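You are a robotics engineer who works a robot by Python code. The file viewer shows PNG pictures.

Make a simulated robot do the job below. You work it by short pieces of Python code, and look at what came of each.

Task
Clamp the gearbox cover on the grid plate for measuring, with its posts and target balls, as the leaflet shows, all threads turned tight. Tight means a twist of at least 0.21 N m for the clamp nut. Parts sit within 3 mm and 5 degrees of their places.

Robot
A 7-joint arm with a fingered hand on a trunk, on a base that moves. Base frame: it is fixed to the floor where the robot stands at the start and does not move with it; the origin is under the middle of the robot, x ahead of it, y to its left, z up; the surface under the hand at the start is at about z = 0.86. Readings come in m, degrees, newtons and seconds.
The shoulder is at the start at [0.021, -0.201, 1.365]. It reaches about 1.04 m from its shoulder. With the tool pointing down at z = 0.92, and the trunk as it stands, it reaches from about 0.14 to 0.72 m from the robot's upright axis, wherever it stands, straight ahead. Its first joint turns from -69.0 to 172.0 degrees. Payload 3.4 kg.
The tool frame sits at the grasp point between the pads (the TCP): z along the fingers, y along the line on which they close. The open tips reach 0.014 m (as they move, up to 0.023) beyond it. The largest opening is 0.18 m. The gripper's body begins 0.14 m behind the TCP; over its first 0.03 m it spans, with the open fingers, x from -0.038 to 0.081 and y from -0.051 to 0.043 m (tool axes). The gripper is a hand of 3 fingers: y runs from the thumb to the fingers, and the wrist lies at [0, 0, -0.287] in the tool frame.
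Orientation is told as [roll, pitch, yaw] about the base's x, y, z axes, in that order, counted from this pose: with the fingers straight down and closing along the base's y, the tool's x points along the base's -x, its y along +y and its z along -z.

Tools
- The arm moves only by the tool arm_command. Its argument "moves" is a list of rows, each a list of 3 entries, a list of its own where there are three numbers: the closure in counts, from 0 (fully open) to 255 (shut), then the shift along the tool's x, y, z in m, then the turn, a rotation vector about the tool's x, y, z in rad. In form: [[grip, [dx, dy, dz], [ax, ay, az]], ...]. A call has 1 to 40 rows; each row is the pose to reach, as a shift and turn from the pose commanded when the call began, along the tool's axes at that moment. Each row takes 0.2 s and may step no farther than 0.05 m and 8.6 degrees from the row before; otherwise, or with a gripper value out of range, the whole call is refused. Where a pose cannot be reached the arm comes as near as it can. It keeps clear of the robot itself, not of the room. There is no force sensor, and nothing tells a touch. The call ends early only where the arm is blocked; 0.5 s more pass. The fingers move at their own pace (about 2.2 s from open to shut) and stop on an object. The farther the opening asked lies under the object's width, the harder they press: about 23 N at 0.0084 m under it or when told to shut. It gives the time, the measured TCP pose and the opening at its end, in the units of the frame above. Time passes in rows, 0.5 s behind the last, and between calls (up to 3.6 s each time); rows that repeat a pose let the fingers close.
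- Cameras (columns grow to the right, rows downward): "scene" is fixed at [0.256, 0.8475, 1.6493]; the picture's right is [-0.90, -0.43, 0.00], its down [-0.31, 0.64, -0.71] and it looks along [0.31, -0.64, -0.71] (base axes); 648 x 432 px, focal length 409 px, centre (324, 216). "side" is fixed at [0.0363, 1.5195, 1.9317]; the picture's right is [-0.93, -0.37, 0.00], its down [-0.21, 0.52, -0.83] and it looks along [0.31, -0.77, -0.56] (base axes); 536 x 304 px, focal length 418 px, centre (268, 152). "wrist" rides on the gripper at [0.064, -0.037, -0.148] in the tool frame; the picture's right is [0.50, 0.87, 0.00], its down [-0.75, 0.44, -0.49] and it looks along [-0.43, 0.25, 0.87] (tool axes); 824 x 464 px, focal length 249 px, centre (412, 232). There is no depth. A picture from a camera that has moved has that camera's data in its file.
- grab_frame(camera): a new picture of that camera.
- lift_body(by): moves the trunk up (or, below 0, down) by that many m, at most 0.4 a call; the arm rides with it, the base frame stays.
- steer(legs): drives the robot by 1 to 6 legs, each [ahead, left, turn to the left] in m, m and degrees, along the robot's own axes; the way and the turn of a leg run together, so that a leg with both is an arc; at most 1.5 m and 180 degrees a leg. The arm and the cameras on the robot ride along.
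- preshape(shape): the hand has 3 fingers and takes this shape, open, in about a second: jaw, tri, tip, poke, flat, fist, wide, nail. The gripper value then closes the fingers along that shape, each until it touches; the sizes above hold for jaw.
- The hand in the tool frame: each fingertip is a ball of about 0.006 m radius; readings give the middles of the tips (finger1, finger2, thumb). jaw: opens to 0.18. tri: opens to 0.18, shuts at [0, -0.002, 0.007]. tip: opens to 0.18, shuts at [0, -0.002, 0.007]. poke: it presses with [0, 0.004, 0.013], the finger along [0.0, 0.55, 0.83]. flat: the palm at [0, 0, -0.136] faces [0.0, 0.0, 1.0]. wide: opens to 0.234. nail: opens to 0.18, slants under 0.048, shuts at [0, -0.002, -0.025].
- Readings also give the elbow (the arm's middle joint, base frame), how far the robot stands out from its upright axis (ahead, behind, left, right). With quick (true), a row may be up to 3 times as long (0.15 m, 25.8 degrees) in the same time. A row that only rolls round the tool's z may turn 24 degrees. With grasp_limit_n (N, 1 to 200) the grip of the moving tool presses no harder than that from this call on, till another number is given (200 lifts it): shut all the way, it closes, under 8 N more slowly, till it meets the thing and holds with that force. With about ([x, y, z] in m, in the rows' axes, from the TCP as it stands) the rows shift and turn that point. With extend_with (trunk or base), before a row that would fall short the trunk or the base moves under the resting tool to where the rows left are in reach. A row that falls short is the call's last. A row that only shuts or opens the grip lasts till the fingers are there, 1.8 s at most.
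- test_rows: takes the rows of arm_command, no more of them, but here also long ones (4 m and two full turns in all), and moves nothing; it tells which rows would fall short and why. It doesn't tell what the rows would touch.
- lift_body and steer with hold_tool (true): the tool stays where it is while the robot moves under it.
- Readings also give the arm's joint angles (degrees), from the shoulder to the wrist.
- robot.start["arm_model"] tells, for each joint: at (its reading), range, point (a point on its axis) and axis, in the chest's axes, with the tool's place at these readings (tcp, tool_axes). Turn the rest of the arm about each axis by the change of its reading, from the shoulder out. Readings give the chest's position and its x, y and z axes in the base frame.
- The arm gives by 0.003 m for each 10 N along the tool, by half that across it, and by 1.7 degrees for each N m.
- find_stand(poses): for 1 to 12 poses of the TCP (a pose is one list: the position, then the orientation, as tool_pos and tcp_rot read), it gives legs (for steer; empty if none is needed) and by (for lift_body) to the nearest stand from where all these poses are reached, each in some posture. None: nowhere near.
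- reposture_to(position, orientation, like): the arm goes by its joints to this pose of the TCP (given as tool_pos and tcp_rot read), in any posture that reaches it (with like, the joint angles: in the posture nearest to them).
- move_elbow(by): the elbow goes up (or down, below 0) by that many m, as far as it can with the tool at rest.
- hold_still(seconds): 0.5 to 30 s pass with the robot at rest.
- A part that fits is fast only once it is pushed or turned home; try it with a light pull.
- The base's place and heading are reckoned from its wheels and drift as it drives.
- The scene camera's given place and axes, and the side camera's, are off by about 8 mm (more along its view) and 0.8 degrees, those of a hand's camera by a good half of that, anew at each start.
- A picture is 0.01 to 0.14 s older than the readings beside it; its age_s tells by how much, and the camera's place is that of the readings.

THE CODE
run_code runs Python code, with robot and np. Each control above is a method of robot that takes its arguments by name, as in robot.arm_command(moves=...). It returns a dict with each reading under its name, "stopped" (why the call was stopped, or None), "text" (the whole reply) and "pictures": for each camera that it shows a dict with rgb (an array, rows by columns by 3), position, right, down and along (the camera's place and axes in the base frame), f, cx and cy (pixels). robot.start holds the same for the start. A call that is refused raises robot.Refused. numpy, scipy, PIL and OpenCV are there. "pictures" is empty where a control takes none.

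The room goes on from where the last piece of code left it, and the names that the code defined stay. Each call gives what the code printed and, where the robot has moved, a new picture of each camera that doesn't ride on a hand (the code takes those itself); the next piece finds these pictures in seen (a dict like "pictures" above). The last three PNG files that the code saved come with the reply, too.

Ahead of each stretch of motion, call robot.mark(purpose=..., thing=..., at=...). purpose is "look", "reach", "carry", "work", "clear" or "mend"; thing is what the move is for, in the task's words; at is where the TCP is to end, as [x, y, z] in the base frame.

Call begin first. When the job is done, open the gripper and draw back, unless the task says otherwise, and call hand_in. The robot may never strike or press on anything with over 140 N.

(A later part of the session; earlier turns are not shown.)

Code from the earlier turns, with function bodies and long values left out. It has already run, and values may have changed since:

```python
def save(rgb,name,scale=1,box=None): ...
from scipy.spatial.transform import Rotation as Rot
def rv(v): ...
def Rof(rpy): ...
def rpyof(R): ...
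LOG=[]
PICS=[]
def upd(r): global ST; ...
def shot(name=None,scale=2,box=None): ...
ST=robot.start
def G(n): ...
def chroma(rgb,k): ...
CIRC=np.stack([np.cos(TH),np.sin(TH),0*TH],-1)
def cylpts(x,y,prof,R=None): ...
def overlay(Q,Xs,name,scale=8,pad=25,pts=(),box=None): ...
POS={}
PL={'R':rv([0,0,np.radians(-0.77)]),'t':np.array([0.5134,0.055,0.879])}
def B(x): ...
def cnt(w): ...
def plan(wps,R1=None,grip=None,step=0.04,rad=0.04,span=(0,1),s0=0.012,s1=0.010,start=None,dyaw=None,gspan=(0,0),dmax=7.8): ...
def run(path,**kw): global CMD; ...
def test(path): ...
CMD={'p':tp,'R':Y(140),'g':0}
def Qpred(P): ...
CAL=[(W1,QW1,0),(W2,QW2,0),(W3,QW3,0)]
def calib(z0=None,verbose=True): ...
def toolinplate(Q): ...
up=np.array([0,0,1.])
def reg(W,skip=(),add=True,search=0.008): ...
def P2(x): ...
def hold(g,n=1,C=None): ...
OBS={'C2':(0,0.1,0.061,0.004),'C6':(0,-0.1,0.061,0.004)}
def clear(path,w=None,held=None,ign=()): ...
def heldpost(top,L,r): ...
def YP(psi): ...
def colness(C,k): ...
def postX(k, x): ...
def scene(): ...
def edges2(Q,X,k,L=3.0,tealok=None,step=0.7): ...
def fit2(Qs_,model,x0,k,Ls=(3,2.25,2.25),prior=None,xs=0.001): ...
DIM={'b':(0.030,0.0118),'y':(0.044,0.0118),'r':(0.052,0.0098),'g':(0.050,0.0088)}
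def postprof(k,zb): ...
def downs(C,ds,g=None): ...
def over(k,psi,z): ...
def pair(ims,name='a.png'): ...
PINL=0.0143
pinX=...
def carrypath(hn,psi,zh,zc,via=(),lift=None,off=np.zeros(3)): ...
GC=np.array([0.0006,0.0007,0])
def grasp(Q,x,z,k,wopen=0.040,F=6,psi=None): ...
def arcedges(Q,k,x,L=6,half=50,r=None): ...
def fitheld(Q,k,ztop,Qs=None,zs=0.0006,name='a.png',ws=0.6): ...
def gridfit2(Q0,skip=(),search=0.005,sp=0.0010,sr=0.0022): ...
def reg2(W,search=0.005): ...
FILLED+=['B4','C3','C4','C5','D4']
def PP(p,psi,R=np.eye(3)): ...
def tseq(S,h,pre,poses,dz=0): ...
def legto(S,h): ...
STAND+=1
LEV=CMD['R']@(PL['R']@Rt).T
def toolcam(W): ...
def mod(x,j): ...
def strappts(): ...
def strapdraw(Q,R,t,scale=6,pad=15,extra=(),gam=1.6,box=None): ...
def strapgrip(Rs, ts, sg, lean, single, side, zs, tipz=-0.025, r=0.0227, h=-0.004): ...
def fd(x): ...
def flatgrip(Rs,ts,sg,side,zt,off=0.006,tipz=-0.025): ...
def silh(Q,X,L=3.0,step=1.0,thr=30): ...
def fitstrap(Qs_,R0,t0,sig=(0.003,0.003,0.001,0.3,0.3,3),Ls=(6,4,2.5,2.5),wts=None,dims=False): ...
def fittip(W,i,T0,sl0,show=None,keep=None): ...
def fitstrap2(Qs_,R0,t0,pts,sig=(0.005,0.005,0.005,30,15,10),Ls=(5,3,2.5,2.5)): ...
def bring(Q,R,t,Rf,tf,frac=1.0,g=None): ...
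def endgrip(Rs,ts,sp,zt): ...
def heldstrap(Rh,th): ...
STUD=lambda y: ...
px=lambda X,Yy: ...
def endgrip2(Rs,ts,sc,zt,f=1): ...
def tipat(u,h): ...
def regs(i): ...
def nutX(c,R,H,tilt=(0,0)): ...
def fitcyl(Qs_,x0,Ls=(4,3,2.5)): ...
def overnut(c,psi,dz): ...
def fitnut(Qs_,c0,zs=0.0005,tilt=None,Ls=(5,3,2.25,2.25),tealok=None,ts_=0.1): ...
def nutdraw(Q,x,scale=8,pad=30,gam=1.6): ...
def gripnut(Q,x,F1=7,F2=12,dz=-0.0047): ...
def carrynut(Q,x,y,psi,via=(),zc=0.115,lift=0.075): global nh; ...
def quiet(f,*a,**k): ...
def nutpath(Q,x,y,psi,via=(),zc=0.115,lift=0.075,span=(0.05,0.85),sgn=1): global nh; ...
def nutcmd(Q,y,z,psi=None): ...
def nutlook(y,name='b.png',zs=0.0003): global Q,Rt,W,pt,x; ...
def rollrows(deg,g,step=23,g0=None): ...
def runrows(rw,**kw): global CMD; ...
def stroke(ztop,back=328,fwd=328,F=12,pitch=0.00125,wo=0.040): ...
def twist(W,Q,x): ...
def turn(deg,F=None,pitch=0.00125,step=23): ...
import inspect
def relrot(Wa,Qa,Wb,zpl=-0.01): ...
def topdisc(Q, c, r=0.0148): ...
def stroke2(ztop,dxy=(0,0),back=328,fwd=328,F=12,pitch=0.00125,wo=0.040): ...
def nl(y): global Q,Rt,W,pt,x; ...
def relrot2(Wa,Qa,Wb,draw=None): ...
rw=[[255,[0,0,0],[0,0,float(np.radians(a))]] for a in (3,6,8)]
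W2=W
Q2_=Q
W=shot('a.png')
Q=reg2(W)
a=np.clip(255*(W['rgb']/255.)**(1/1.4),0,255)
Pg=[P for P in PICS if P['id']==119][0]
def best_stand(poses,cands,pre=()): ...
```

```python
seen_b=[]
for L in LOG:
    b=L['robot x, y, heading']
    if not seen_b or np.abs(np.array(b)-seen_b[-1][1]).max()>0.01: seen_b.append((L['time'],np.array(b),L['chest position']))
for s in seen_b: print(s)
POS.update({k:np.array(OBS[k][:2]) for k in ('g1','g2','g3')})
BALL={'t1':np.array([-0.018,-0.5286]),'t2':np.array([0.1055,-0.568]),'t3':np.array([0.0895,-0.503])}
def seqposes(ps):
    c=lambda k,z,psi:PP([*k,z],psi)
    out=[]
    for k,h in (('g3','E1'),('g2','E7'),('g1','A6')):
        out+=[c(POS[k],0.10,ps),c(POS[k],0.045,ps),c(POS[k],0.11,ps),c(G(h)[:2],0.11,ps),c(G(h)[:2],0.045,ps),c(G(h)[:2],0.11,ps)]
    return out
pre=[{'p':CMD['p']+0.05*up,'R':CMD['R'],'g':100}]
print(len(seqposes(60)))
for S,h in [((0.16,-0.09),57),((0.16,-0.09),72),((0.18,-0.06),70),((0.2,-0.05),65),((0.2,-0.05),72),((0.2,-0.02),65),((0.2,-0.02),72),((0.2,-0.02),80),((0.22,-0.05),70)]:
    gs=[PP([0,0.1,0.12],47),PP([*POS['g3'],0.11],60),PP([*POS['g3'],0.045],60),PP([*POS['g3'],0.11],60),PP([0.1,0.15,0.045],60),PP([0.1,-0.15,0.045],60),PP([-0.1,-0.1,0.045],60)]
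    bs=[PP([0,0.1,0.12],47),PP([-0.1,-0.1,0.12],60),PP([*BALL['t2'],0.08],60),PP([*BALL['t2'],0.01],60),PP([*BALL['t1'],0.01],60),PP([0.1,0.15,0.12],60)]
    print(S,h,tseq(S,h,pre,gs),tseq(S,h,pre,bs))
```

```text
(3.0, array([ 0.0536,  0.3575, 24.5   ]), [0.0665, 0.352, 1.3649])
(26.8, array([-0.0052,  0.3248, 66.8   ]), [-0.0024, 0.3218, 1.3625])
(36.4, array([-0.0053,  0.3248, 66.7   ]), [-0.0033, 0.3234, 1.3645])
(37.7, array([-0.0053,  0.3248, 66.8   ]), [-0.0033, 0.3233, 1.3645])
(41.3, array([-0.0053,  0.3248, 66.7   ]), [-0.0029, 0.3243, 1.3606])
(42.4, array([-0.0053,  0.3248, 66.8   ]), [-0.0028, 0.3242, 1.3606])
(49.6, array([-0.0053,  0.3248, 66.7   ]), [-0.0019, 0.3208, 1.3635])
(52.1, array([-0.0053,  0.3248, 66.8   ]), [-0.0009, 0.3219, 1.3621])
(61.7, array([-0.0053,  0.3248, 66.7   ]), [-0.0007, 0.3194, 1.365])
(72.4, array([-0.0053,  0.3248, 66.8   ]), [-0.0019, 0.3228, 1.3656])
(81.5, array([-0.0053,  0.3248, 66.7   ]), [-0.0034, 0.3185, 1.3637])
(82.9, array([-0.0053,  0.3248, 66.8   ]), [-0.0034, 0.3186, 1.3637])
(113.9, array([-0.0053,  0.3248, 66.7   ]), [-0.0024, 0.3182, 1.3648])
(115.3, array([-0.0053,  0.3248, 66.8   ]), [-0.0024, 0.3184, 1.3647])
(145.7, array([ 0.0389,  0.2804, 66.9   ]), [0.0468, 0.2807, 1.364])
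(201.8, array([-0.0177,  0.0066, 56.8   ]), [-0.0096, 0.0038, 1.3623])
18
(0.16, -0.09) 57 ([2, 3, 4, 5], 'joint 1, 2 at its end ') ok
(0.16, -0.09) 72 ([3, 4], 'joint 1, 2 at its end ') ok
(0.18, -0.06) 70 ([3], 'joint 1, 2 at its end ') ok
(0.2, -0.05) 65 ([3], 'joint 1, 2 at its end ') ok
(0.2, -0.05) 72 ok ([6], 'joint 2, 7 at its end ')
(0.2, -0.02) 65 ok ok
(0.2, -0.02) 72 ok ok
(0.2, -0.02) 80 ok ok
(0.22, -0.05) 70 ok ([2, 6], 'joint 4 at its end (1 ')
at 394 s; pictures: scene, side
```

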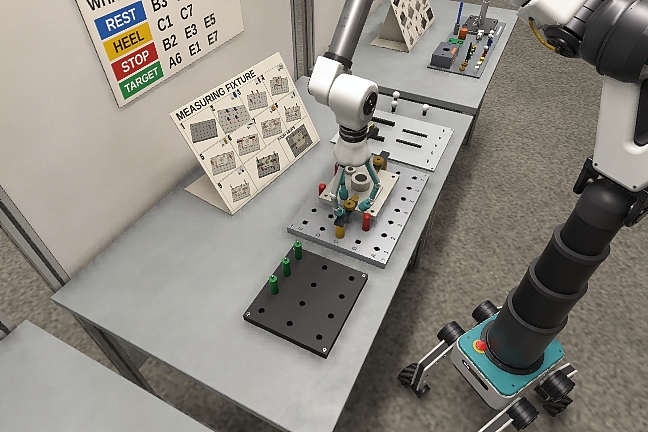

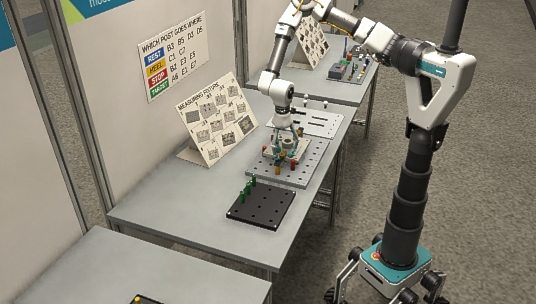

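```python
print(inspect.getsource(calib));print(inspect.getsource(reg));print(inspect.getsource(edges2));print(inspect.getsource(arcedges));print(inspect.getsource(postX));print(GC,STAND,len(CAL),np.round(rpyof(LEV),2))
def fullseq(S,h,ps=65):
    gs=[PP([0,0.1,0.12],47),PP([*POS['g3'],0.11],ps),PP([*POS['g3'],0.04],ps),PP([*POS['g3'],0.11],ps),PP([0.1,0.15,0.045],ps),PP([*POS['g2'],0.04],ps),PP([0.1,0.1,0.14],ps),PP([0.1,-0.15,0.14],ps),PP([0.1,-0.15,0.045],ps),PP([*POS['g1'],0.04],ps),PP([-0.1,0.1,0.14],ps),PP([-0.1,-0.1,0.14],ps),PP([-0.1,-0.1,0.045],ps),
        PP([-0.1,-0.1,0.12],ps),PP([*BALL['t1'],0.01],ps),PP([-0.1,-0.1,0.12],ps),PP([*BALL['t3'],0.01],ps),PP([0.1,0.15,0.12],ps),PP([*BALL['t2'],0.08],ps),PP([*BALL['t2'],0.005],ps),PP([0.1,-0.15,0.12],ps)]
    return tseq(S,h,pre,gs)
for S,h in [((0.2,-0.02),72),((0.19,-0.02),72),((0.18,-0.02),72),((0.18,-0.02),78),((0.19,-0.03),76),((0.19,0.0),72),((0.18,0.0),72),((0.17,0.0),76),((0.17,-0.03),80)]:
    print(S,h,fullseq(S,h),np.round(legto(S,h),3))
```

```text
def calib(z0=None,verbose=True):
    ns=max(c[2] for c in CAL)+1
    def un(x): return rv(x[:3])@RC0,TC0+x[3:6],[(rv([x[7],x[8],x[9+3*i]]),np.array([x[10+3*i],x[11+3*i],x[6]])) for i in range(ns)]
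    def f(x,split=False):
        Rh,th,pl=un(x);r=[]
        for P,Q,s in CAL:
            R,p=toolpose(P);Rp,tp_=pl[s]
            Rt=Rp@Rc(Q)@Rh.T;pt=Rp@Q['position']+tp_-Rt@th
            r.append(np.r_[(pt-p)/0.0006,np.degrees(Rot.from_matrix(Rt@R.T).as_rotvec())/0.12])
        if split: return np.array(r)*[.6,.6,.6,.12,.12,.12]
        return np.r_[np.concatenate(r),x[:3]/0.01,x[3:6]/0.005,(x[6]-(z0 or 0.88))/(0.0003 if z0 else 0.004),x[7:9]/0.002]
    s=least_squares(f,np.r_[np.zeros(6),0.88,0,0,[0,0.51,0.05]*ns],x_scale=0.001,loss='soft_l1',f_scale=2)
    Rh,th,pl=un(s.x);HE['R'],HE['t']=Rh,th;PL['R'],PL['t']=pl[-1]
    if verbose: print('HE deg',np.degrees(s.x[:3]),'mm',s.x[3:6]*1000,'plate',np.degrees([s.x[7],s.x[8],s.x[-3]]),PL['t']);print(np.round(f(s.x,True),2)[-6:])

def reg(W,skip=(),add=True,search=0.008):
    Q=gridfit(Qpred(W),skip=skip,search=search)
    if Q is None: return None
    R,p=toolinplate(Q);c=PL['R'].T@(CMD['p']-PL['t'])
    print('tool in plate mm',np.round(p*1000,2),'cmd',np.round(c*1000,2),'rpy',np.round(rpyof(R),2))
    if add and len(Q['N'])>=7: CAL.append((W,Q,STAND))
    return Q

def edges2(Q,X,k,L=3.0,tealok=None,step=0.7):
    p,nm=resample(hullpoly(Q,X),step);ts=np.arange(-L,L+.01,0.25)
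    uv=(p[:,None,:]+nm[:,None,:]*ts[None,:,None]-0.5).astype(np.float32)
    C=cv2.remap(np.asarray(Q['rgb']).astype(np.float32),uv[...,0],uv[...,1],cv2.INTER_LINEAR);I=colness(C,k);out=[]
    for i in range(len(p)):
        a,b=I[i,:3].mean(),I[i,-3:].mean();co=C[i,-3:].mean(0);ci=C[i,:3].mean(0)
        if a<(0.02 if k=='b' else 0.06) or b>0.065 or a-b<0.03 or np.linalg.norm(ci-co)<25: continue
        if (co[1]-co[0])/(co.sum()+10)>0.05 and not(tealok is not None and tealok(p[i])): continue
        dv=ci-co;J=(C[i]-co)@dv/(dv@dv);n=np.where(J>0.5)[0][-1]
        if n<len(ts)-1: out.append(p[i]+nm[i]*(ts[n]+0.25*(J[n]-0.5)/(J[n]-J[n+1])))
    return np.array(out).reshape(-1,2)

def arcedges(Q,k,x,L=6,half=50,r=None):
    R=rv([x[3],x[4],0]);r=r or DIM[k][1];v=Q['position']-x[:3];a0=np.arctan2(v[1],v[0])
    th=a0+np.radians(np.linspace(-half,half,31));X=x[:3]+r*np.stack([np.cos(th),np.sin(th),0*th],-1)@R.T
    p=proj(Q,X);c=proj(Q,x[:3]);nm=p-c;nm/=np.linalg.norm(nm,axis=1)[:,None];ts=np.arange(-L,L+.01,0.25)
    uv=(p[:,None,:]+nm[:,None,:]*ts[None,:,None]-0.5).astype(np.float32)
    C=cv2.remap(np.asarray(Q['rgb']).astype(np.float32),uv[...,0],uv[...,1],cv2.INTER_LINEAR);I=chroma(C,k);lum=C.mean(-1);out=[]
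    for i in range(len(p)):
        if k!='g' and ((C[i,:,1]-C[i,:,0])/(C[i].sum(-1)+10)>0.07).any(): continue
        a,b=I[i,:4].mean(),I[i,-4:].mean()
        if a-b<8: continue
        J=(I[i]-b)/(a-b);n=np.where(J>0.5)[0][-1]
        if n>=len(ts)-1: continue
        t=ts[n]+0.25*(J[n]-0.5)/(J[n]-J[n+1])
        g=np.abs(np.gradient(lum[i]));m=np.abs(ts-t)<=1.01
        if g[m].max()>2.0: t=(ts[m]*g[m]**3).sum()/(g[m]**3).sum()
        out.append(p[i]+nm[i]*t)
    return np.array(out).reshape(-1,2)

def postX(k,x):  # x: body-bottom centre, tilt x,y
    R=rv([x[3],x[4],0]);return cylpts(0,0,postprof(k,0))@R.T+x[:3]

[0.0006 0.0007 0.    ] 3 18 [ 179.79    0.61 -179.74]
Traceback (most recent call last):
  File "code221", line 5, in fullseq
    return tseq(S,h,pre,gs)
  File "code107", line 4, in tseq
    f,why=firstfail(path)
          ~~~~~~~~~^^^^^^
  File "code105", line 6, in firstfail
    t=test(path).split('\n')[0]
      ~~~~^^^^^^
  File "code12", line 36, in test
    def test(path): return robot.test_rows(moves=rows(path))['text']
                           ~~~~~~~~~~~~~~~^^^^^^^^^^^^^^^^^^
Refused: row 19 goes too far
at 394 s; pictures: scene, side
```

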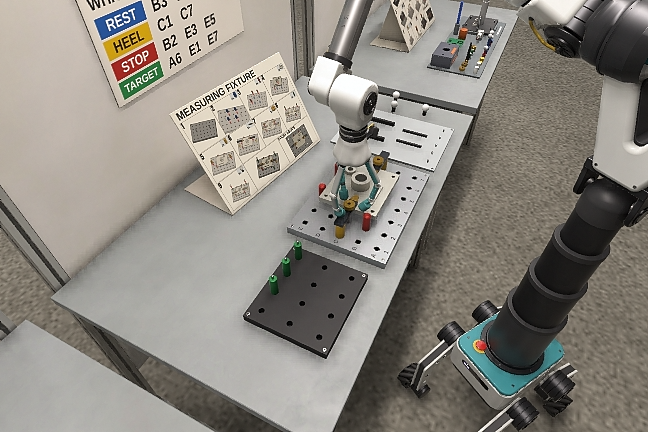

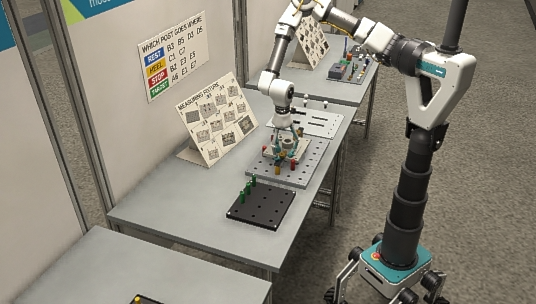

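```python
def fullseq(S,h,ps=65):
    gs=[PP([0,0.1,0.12],47),PP([*POS['g3'],0.11],ps),PP([*POS['g3'],0.04],ps),PP([*POS['g3'],0.11],ps),PP([0.1,0.15,0.045],ps),PP([*POS['g2'],0.04],ps),PP([0.1,0.1,0.14],ps),PP([0.1,-0.15,0.14],ps),PP([0.1,-0.15,0.045],ps),PP([*POS['g1'],0.04],ps),PP([-0.1,0.1,0.14],ps),PP([-0.1,-0.1,0.14],ps),PP([-0.1,-0.1,0.045],ps)]
    bs=[PP([-0.1,-0.1,0.12],ps),PP([*BALL['t3'],0.01],ps),PP([0.1,0.15,0.12],ps),PP([*BALL['t2'],0.08],ps),PP([*BALL['t2'],0.005],ps),PP([0.1,-0.15,0.12],ps),PP([*BALL['t1'],0.01],ps),PP([-0.1,-0.1,0.12],ps),PP([-0.1,-0.1,0.17],ps)]
    return tseq(S,h,pre,gs),tseq(S,h,pre,bs)
for S,h in [((0.2,-0.02),72),((0.19,-0.02),72),((0.18,-0.02),72),((0.18,-0.02),78),((0.19,-0.03),76),((0.19,0.0),72),((0.18,0.0),72),((0.17,0.0),76),((0.17,-0.03),80)]:
    print(S,h,fullseq(S,h),np.round(legto(S,h),3))
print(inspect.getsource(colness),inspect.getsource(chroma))
```

```text
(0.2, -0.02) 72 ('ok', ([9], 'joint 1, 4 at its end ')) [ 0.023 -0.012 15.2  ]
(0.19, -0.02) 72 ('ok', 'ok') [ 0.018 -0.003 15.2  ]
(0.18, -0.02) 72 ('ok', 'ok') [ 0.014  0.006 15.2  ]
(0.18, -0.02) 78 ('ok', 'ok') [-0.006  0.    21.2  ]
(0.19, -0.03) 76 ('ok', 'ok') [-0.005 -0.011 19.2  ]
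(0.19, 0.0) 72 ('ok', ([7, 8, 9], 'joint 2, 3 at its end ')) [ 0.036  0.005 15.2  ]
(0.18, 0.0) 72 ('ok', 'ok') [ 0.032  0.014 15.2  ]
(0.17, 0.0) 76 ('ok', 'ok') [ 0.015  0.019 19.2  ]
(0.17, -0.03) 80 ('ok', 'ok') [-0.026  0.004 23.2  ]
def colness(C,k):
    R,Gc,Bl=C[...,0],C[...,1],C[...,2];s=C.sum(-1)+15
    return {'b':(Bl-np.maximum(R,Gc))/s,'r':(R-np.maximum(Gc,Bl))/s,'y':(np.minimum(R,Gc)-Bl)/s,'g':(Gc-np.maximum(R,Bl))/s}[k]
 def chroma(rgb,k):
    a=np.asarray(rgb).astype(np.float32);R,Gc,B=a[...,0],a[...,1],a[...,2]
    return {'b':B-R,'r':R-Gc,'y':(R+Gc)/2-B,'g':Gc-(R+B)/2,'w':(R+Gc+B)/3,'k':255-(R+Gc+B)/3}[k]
at 394 s; pictures: scene, side
```

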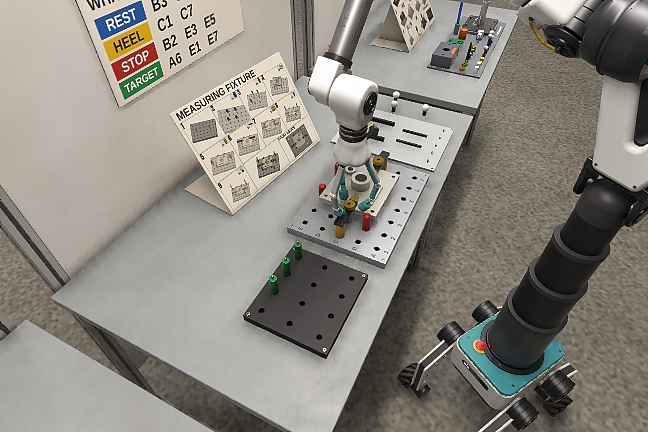

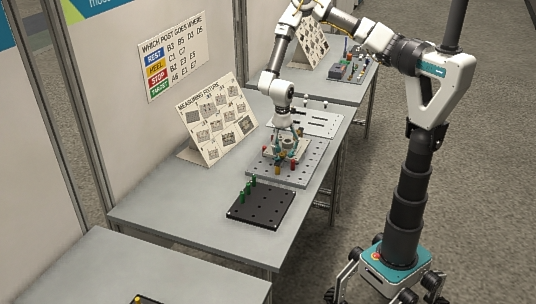

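```python
p=plan([CMD['p']+0.048*up],s0=0.01,s1=0.012,step=0.025);assert test(p).startswith('every');run(p)
Wq=shot();Qq=reg2(Wq)
b0=np.array(ST['robot x, y, heading']);off0=np.array(ST['tool_pos'])-CMD['p']
robot.mark(purpose='reach',thing='target post',at=[float(a) for a in B([*POS['g3'],0.045])])
r=upd(robot.steer(legs=[[0,0,20]]));b1=np.array(r['robot x, y, heading']);print(b0,b1)
Rz=rv([0,0,np.radians(b1[2]-b0[2])]);CMD={'p':np.r_[b1[:2],0]+Rz@(CMD['p']-np.r_[b0[:2],0]),'R':Rz@CMD['R'],'g':CMD['g']};STAND+=1
print('read-cmd',np.round((np.array(r['tool_pos'])-CMD['p'])*1000,1),np.round(off0*1000,1),np.round(np.degrees(Rot.from_matrix(Rof(r['tcp_rot'])@CMD['R'].T).as_rotvec()),2))
W=shot('a.png');Q=reg2(W,search=0.008)
```

```text
t 394.9 pos [0.5226, 0.1599, 0.9991] rot [0.1, 0.1, 46.5] w 0.0446 q [-38.2, 131.6, 0.9, 108.3, -63.3, 41.9, 121.9] stopped None
  rows 3 read-cmd mm [ 0.  -1.1 -2.2] deg [-0.07  0.55 -0.29]
holes ['A2', 'A3', 'A4', 'D1', 'E1'] rms 0.1 shift mm [ 0.7 -2.2 -0.2]
tool in plate mm [  0.14 100.11 116.26] cmd [ -1.1  103.8  118.79] rpy [ 0.03  0.15 47.06]
t 396.6 pos [0.4365, 0.3353, 0.9992] rot [0.2, 0.1, 66.7] w 0.0446 q [-38.2, 131.6, 0.9, 108.2, -63.2, 42.0, 121.8] stopped None
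[-0.0177  0.0068 56.8   ] [-0.0166  0.0058 77.2   ]
read-cmd [ 0.4 -3.4 -2.1] [ 0.  -1.1 -2.2] [-0.22  0.59 -0.49]
holes ['A1'] rms 0.02 shift mm [ 2.2 -2.1  0.2]
tool in plate mm [-86.08 274.82 116.75] cmd [-89.07 280.75 118.72] rpy [ 0.11  0.15 67.21]
at 397 s; pictures: scene, side, a.png
```

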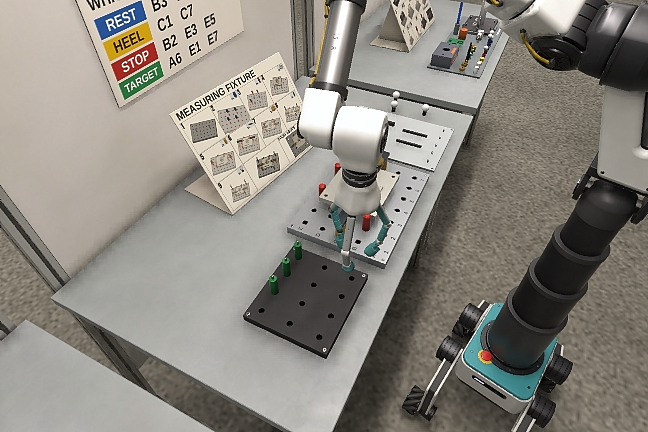

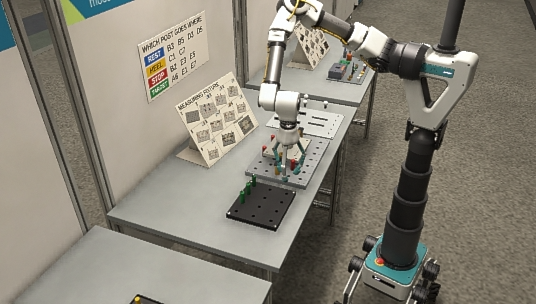

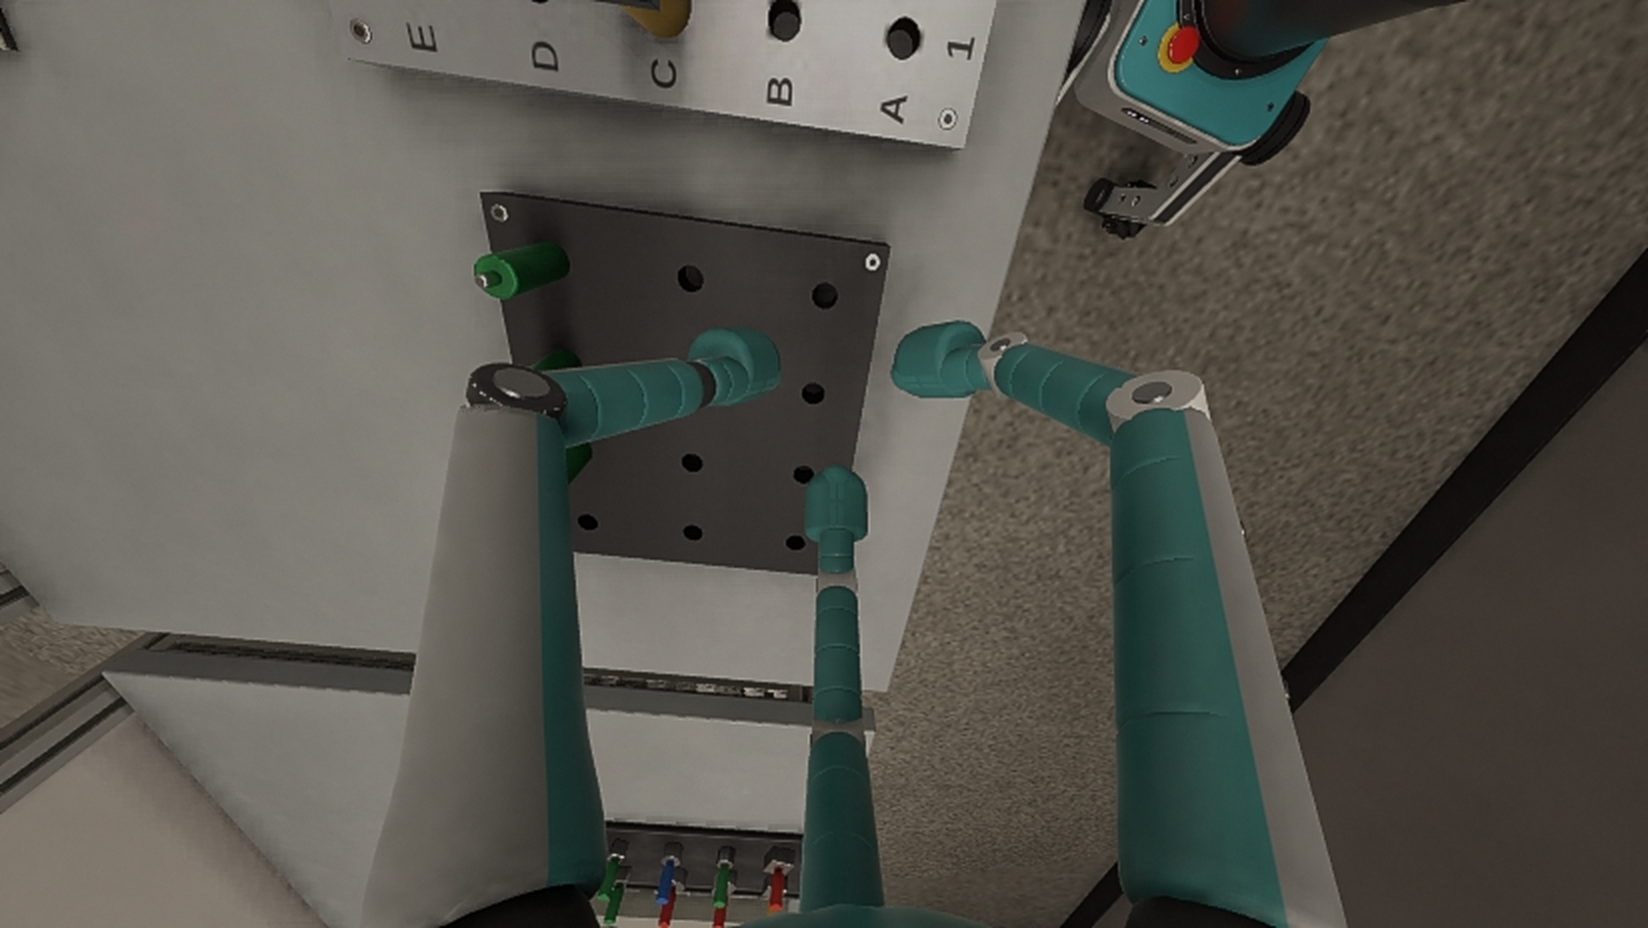

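```python
QG=Q
Q119=gridfit2(Qpred(Pg),FILLED)
Qc2=gridfit2(Qpred(PICS[-3]),FILLED)
def gm(x,k): return cylpts(x[0],x[1],[(x[2],x[4]),(x[3]-0.0006,x[4]),(x[3],x[4]-0.0006)])
for k,Qs_ in (('g1',[QG,Qq,scene()]),('g2',[Q119,scene()]),('g3',[Q119,scene()])):
    x,e,n=fit2(Qs_,lambda x:gm(x,k),[*POS[k],-0.002,0.047,0.0088],'g',Ls=(3,2.25,2.25));print(k,np.round(x*1000,2),e,n)
    if k=='g1': ims=[overlay(q,[gm(x,k)],None,8,14) for q in Qs_]
pair(ims,'b.png')
```

```text
holes ['A1', 'A2', 'A3', 'A4', 'A5', 'A6', 'A7', 'B1', 'B7', 'D1', 'D7', 'E1', 'E7'] rms 0.12 shift mm [ 1.2 -3.   0.2]
holes ['A2', 'A3', 'B1', 'D1', 'E1'] rms 0.11 shift mm [ 1.7 -2.4  0.3]
g1 [ 59.6  258.3   -1.92  49.46   8.61] 0.24 [120, 91, 69]
g2 [ 59.85 312.5   -2.19  48.36   8.59] 0.171 [189, 69]
g3 [ 59.71 367.29  -1.82  48.32   8.7 ] 0.136 [208, 71]
at 397 s; pictures: b.png
```

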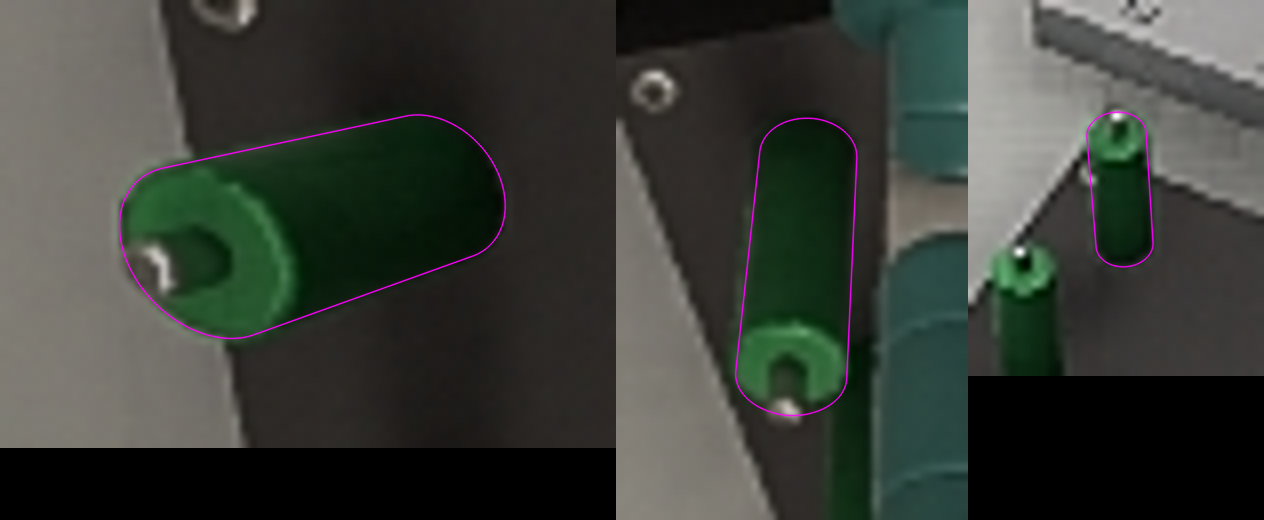

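```python
POS['g1']=np.array([0.0597,0.2578]);POS['g2']=np.array([0.0598,0.3125]);POS['g3']=np.array([0.0597,0.3672]);ZG=-0.002;DIM['g']=(0.050,0.0088)
Rt,pt=toolinplate(QG);LEV=CMD['R']@(PL['R']@Rt).T;OFF=CMD['p']-B(pt);print(OFF*1000)
psi=65;e=over('g3',psi,0.076)+OFF
p=plan([e+0.035*up,e],LEV@YP(psi),cnt(0.038),step=0.04,s0=0.012,s1=0.008)
clear(p,0.04);t=test(p+downs(p[-1],[0.03]));assert t.startswith('every'),t
r=run(p)
W=shot('a.png');Q=Qpred(W);Rt,pt=toolinplate(Q)
x,e,n=fit2([Q],lambda x:cylpts(x[0],x[1],postprof('g',ZG)),POS['g3'],'g',Ls=(6,4,2.5,2.25));print(x*1000,e,n,pt*1000,rpyof(Rt))
overlay(Q,[cylpts(*x,postprof('g',ZG))],'b.png',8,25)
```

```text
[-2.9487  5.9547  1.9684]
clearance mm {'g3': 9, 'g2': 32, 'g1': 68, 'C1': 126}
t 398.4 pos [0.5853, 0.4264, 0.9556] rot [0.1, 0.1, 64.4] w 0.0378 q [-60.1, 129.6, 12.2, 73.2, -47.0, 49.9, 95.7] stopped None
  rows 7 read-cmd mm [ 1.8 -3.7 -5. ] deg [-0.34  0.66 -0.59]
[ 56.7258 371.6711] 0.153 [102] [ 59.0439 369.1463  72.9762] [ 0.0948  0.153  64.8269]
at 398 s; pictures: scene, side, a.png, b.png
```

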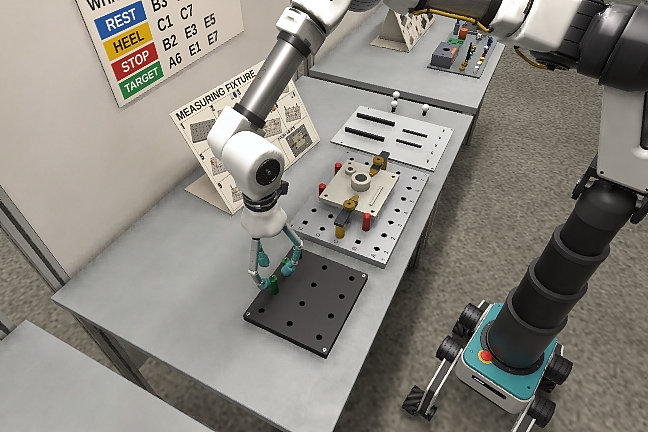

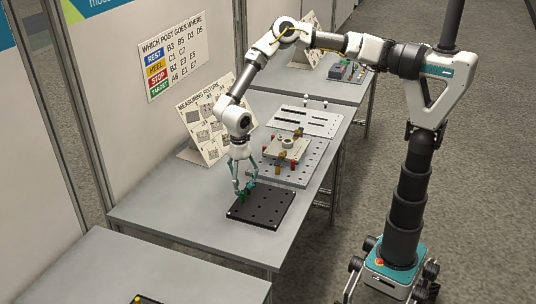

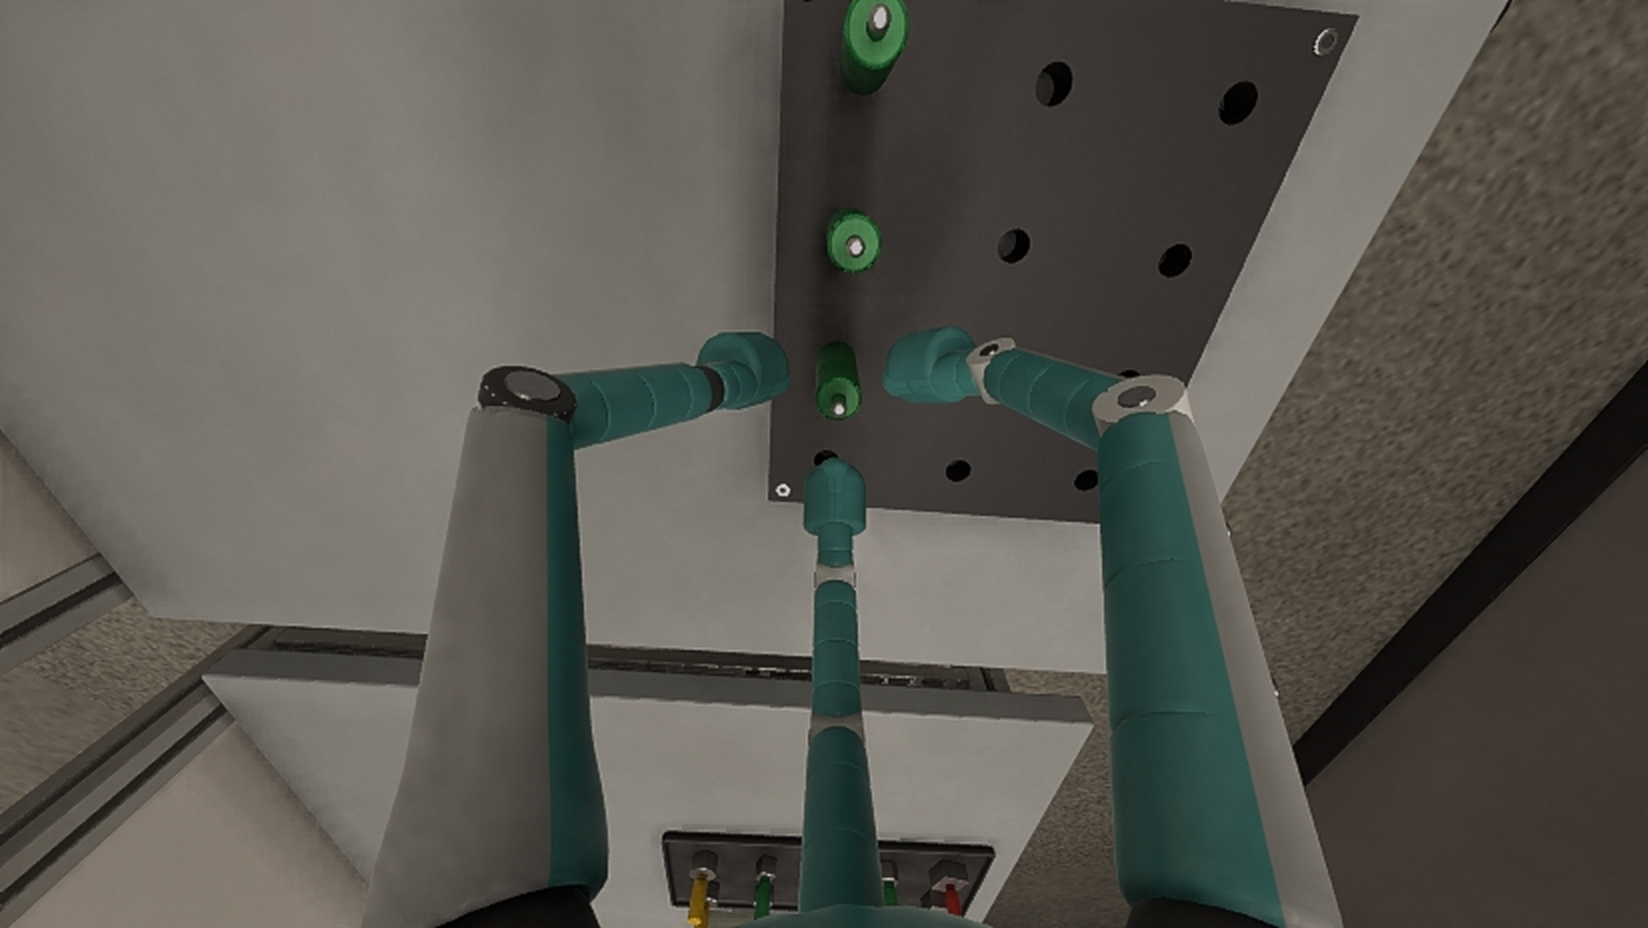

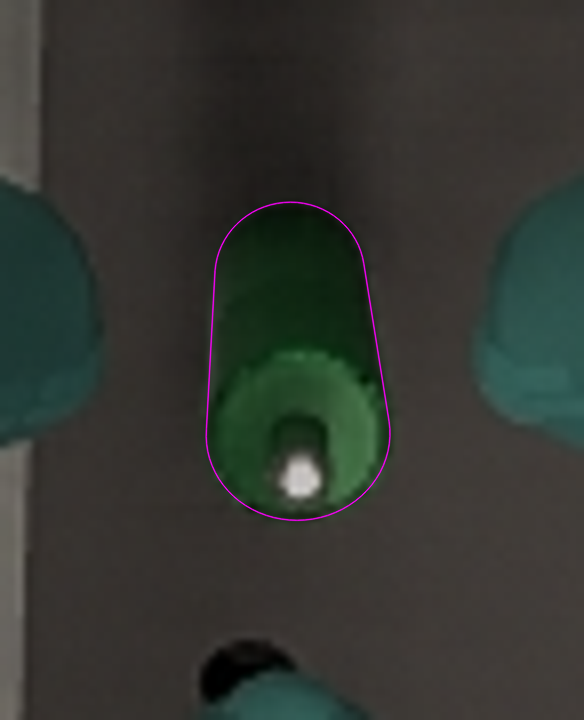

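```python
xs_=[fit2([Q],lambda x:cylpts(x[0],x[1],postprof('g',ZG)),POS[k]+x-POS['g3'],'g',Ls=(4,2.5,2.25))[0]-POS[k] for k in ('g1','g2','g3')];print(np.round(np.array(xs_)*1000,2))
assert np.abs(xs_[1]-xs_[2]).max()<0.0015
r=grasp(Q,x,0.046,'g3',wopen=0.038,F=7)
W=shot();Q=Qpred(W);Rt,pt=toolinplate(Q);xg,pin=fitheld(Q,'g',pt[2]-(ZG+0.05),None,name='b.png');print(pt*1000)
```

```text
[[-2.26  5.03]
 [-2.08  3.94]
 [-2.97  4.47]]
clearance mm {'g2': 31, 'g1': 80, 'C1': 176, 's2b': 198}
t 401.2 pos [0.5837, 0.4296, 0.9301] rot [-0.2, -0.2, 64.4] w 0.0157 q [-64.1, 130.5, 13.0, 71.9, -46.0, 47.0, 95.5] stopped None
  rows 5 read-cmd mm [ 1.6 -3.3 -3.6] deg [-0.3   0.41 -0.59]
[[0.0098, 0.0056, 0.0064], [-0.0114, 0.0067, 0.0068], [0.0004, -0.0138, 0.0074]]
held: bottom [ 57.37 372.51  -2.04] tilt deg [2.42 0.93] pin end [ 57.14 373.11 -16.33] res 0.11 15 31 0 pin in tool [-0.76  1.01 63.43] z0 -2.01
[ 57.443  371.8536  47.0981]
at 401 s; pictures: scene, side, b.png
```

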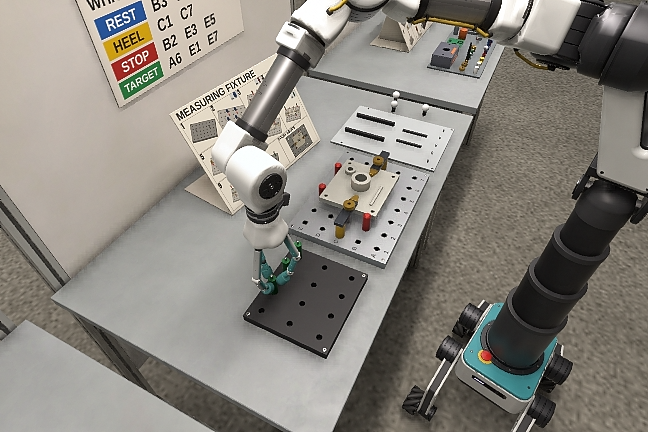

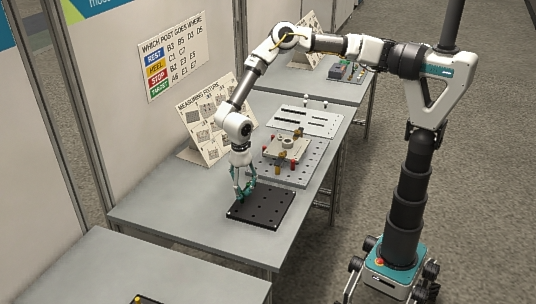

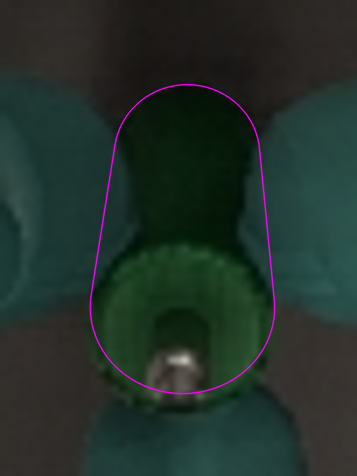

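```python
def gcarry(k,hn,ztop,psi,zc,via=(),lift=None,off=None,dry=False):
    h,rr=DIM['g'];OBSk=OBS.pop(k,None)
    p=carrypath(hn,psi,ztop+h+PINL+0.009,zc,lift=lift,via=via,off=PL['R'].T@OFF if off is None else off)
    c=clear(p,2*rr,heldpost(ztop,h+PINL,rr));t=test(p+downs(p[-1],[0.025]));print(len(p),t.split('\n')[0])
    if dry:
        if OBSk: OBS[k]=OBSk
        print(np.round([P2(q['p'])*1000 for q in p]));return
    assert c>0.008 and t.startswith('every')
    robot.mark(purpose='carry',thing='target post',at=[float(a) for a in B(G(hn)+(ztop+h)*up)])
    r=run(p);print(r['fingertips'])
ztop=pt[2]-(ZG+0.05);print(ztop)
OFF=np.array([-0.002,0.0055,0.003])
gcarry('g3','E1',ztop,65,0.094,via=[(0.125,0.335,0.096)],lift=0.096,dry=True)
```

```text
-0.0009019190359458445
clearance mm {'g2': 25, 'g1': 30, 'n2': 53, 's2b': 55}
10 every row is in reach
[[ 56. 376.  63.]
 [ 61. 373.  86.]
 [ 95. 353.  96.]
 [119. 319.  96.]
 [116. 277.  96.]
 [110. 234.  97.]
 [104. 193.  97.]
 [100. 166.  94.]
 [ 99. 156.  84.]
 [ 99. 156.  75.]]
at 401 s; pictures: scene, side
```

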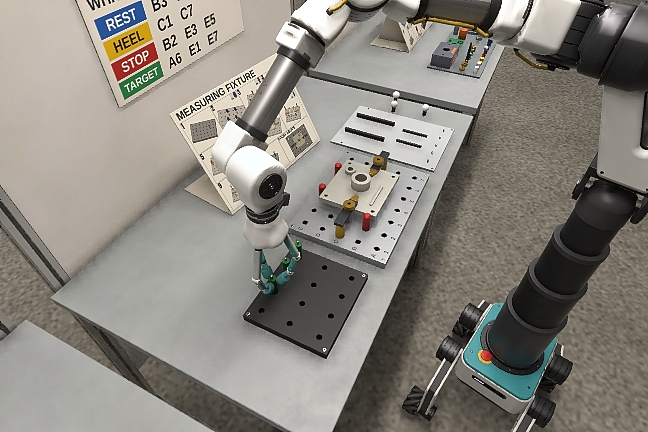

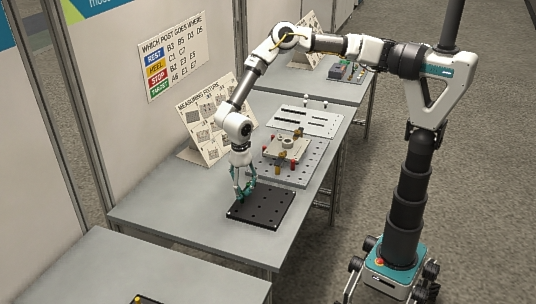

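```python
gcarry('g3','E1',ztop,65,0.096,via=[(0.122,0.335,0.108)],lift=0.112)
W=shot('a.png');Q=reg2(W,search=0.008);Qs=scene();x,pin=fitheld(Q,'g',ztop,Qs,zs=0.0012,name='b.png')
```

```text
clearance mm {'g2': 33, 'g1': 34, 'n2': 53, 's2b': 55}
10 every row is in reach
t 404.4 pos [0.622, 0.2093, 0.9549] rot [-0.1, 0.1, 64.5] w 0.0158 q [-9.3, 110.4, -32.9, 95.2, -68.1, 48.0, 94.9] stopped None
  rows 10 read-cmd mm [-1.  -2.9 -3.1] deg [-0.43  0.48 -0.49]
[[0.0098, 0.0056, 0.0064], [-0.0123, 0.005, 0.0071], [0.0004, -0.0138, 0.0074]]
holes ['A1', 'D2', 'E2'] rms 0.1 shift mm [ 1.6 -5.1  0.1]
tool in plate mm [100.11 147.9   72.3 ] cmd [ 98.84 155.73  75.4 ] rpy [-0.1   0.1  64.76]
held: bottom [100.35 147.52  24.25] tilt deg [-0.63  1.31] pin end [100.02 147.37   9.95] res 0.13 52 31 33 pin in tool [ 0.41 -0.04 62.35] z0 23.21
at 404 s; pictures: scene, side, a.png, b.png
```

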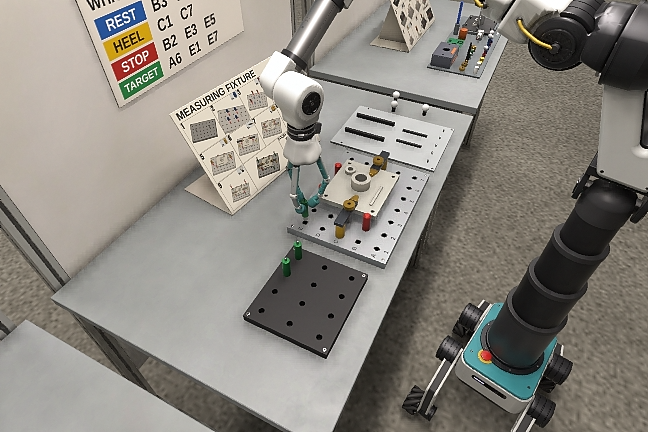

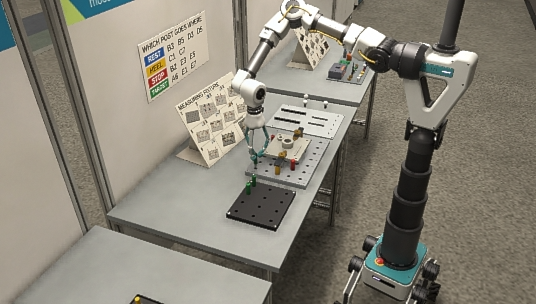

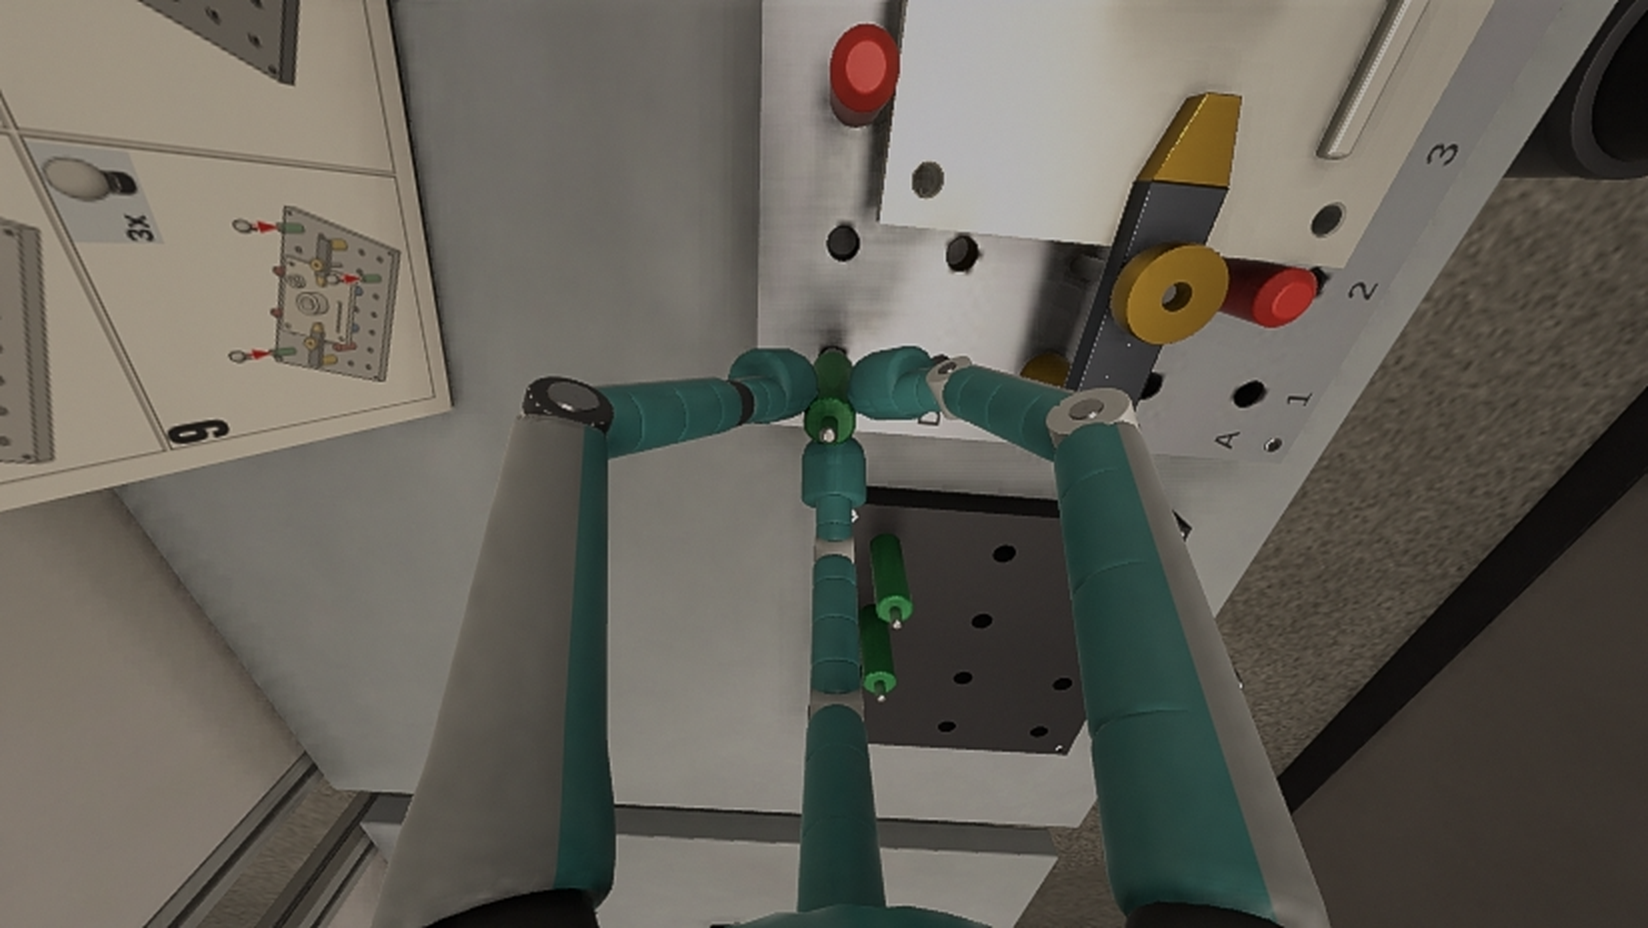

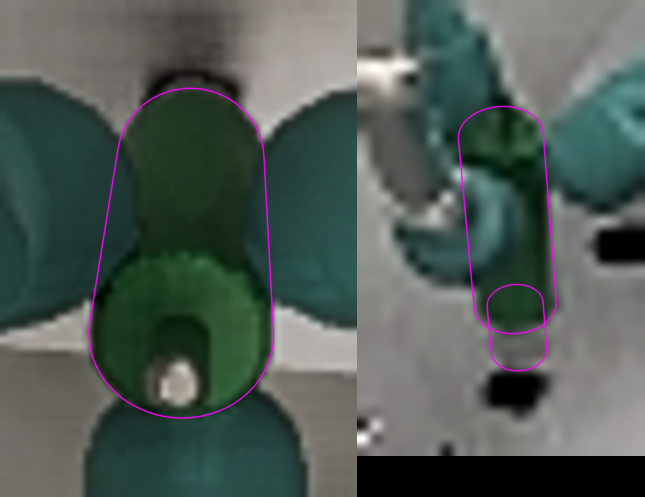

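```python
Qb=gridfit2(Qpred(W),FILLED,0.008,sp=0.004,sr=0.004);Rt,pt=toolinplate(Qb);print(pt*1000,rpyof(Rt))
xb,pinb=fitheld(Qb,'g',ztop,Qs,zs=0.0012,name=None)
Q2=dict(Qb);Q2['rgb']=np.clip(255*(Qb['rgb']/255.)**(1/1.6),0,255);Qs2=dict(Qs);Qs2['rgb']=np.clip(255*(Qs['rgb']/255.)**(1/1.3),0,255)
pair([overlay(Q2,[postX('g',xb),G('E1')+CIRC*0.0063,G('E2')+CIRC*0.0063],None,9,12),overlay(Qs2,[postX('g',xb),pinX(xb),G('E1')+CIRC*0.0063],None,22,8)],'b.png')
```

```text
holes ['A1', 'D2', 'E2'] rms 0.09 shift mm [ 1.7 -5.1  0.2]
[100.1533 147.8382  72.3429] [-0.0865  0.09   64.7338]
held: bottom [100.4  147.48  24.25] tilt deg [-0.7   1.29] pin end [100.07 147.3    9.95] res 0.14 54 31 33 pin in tool [ 0.42 -0.06 62.39] z0 23.25
at 404 s; pictures: b.png
```

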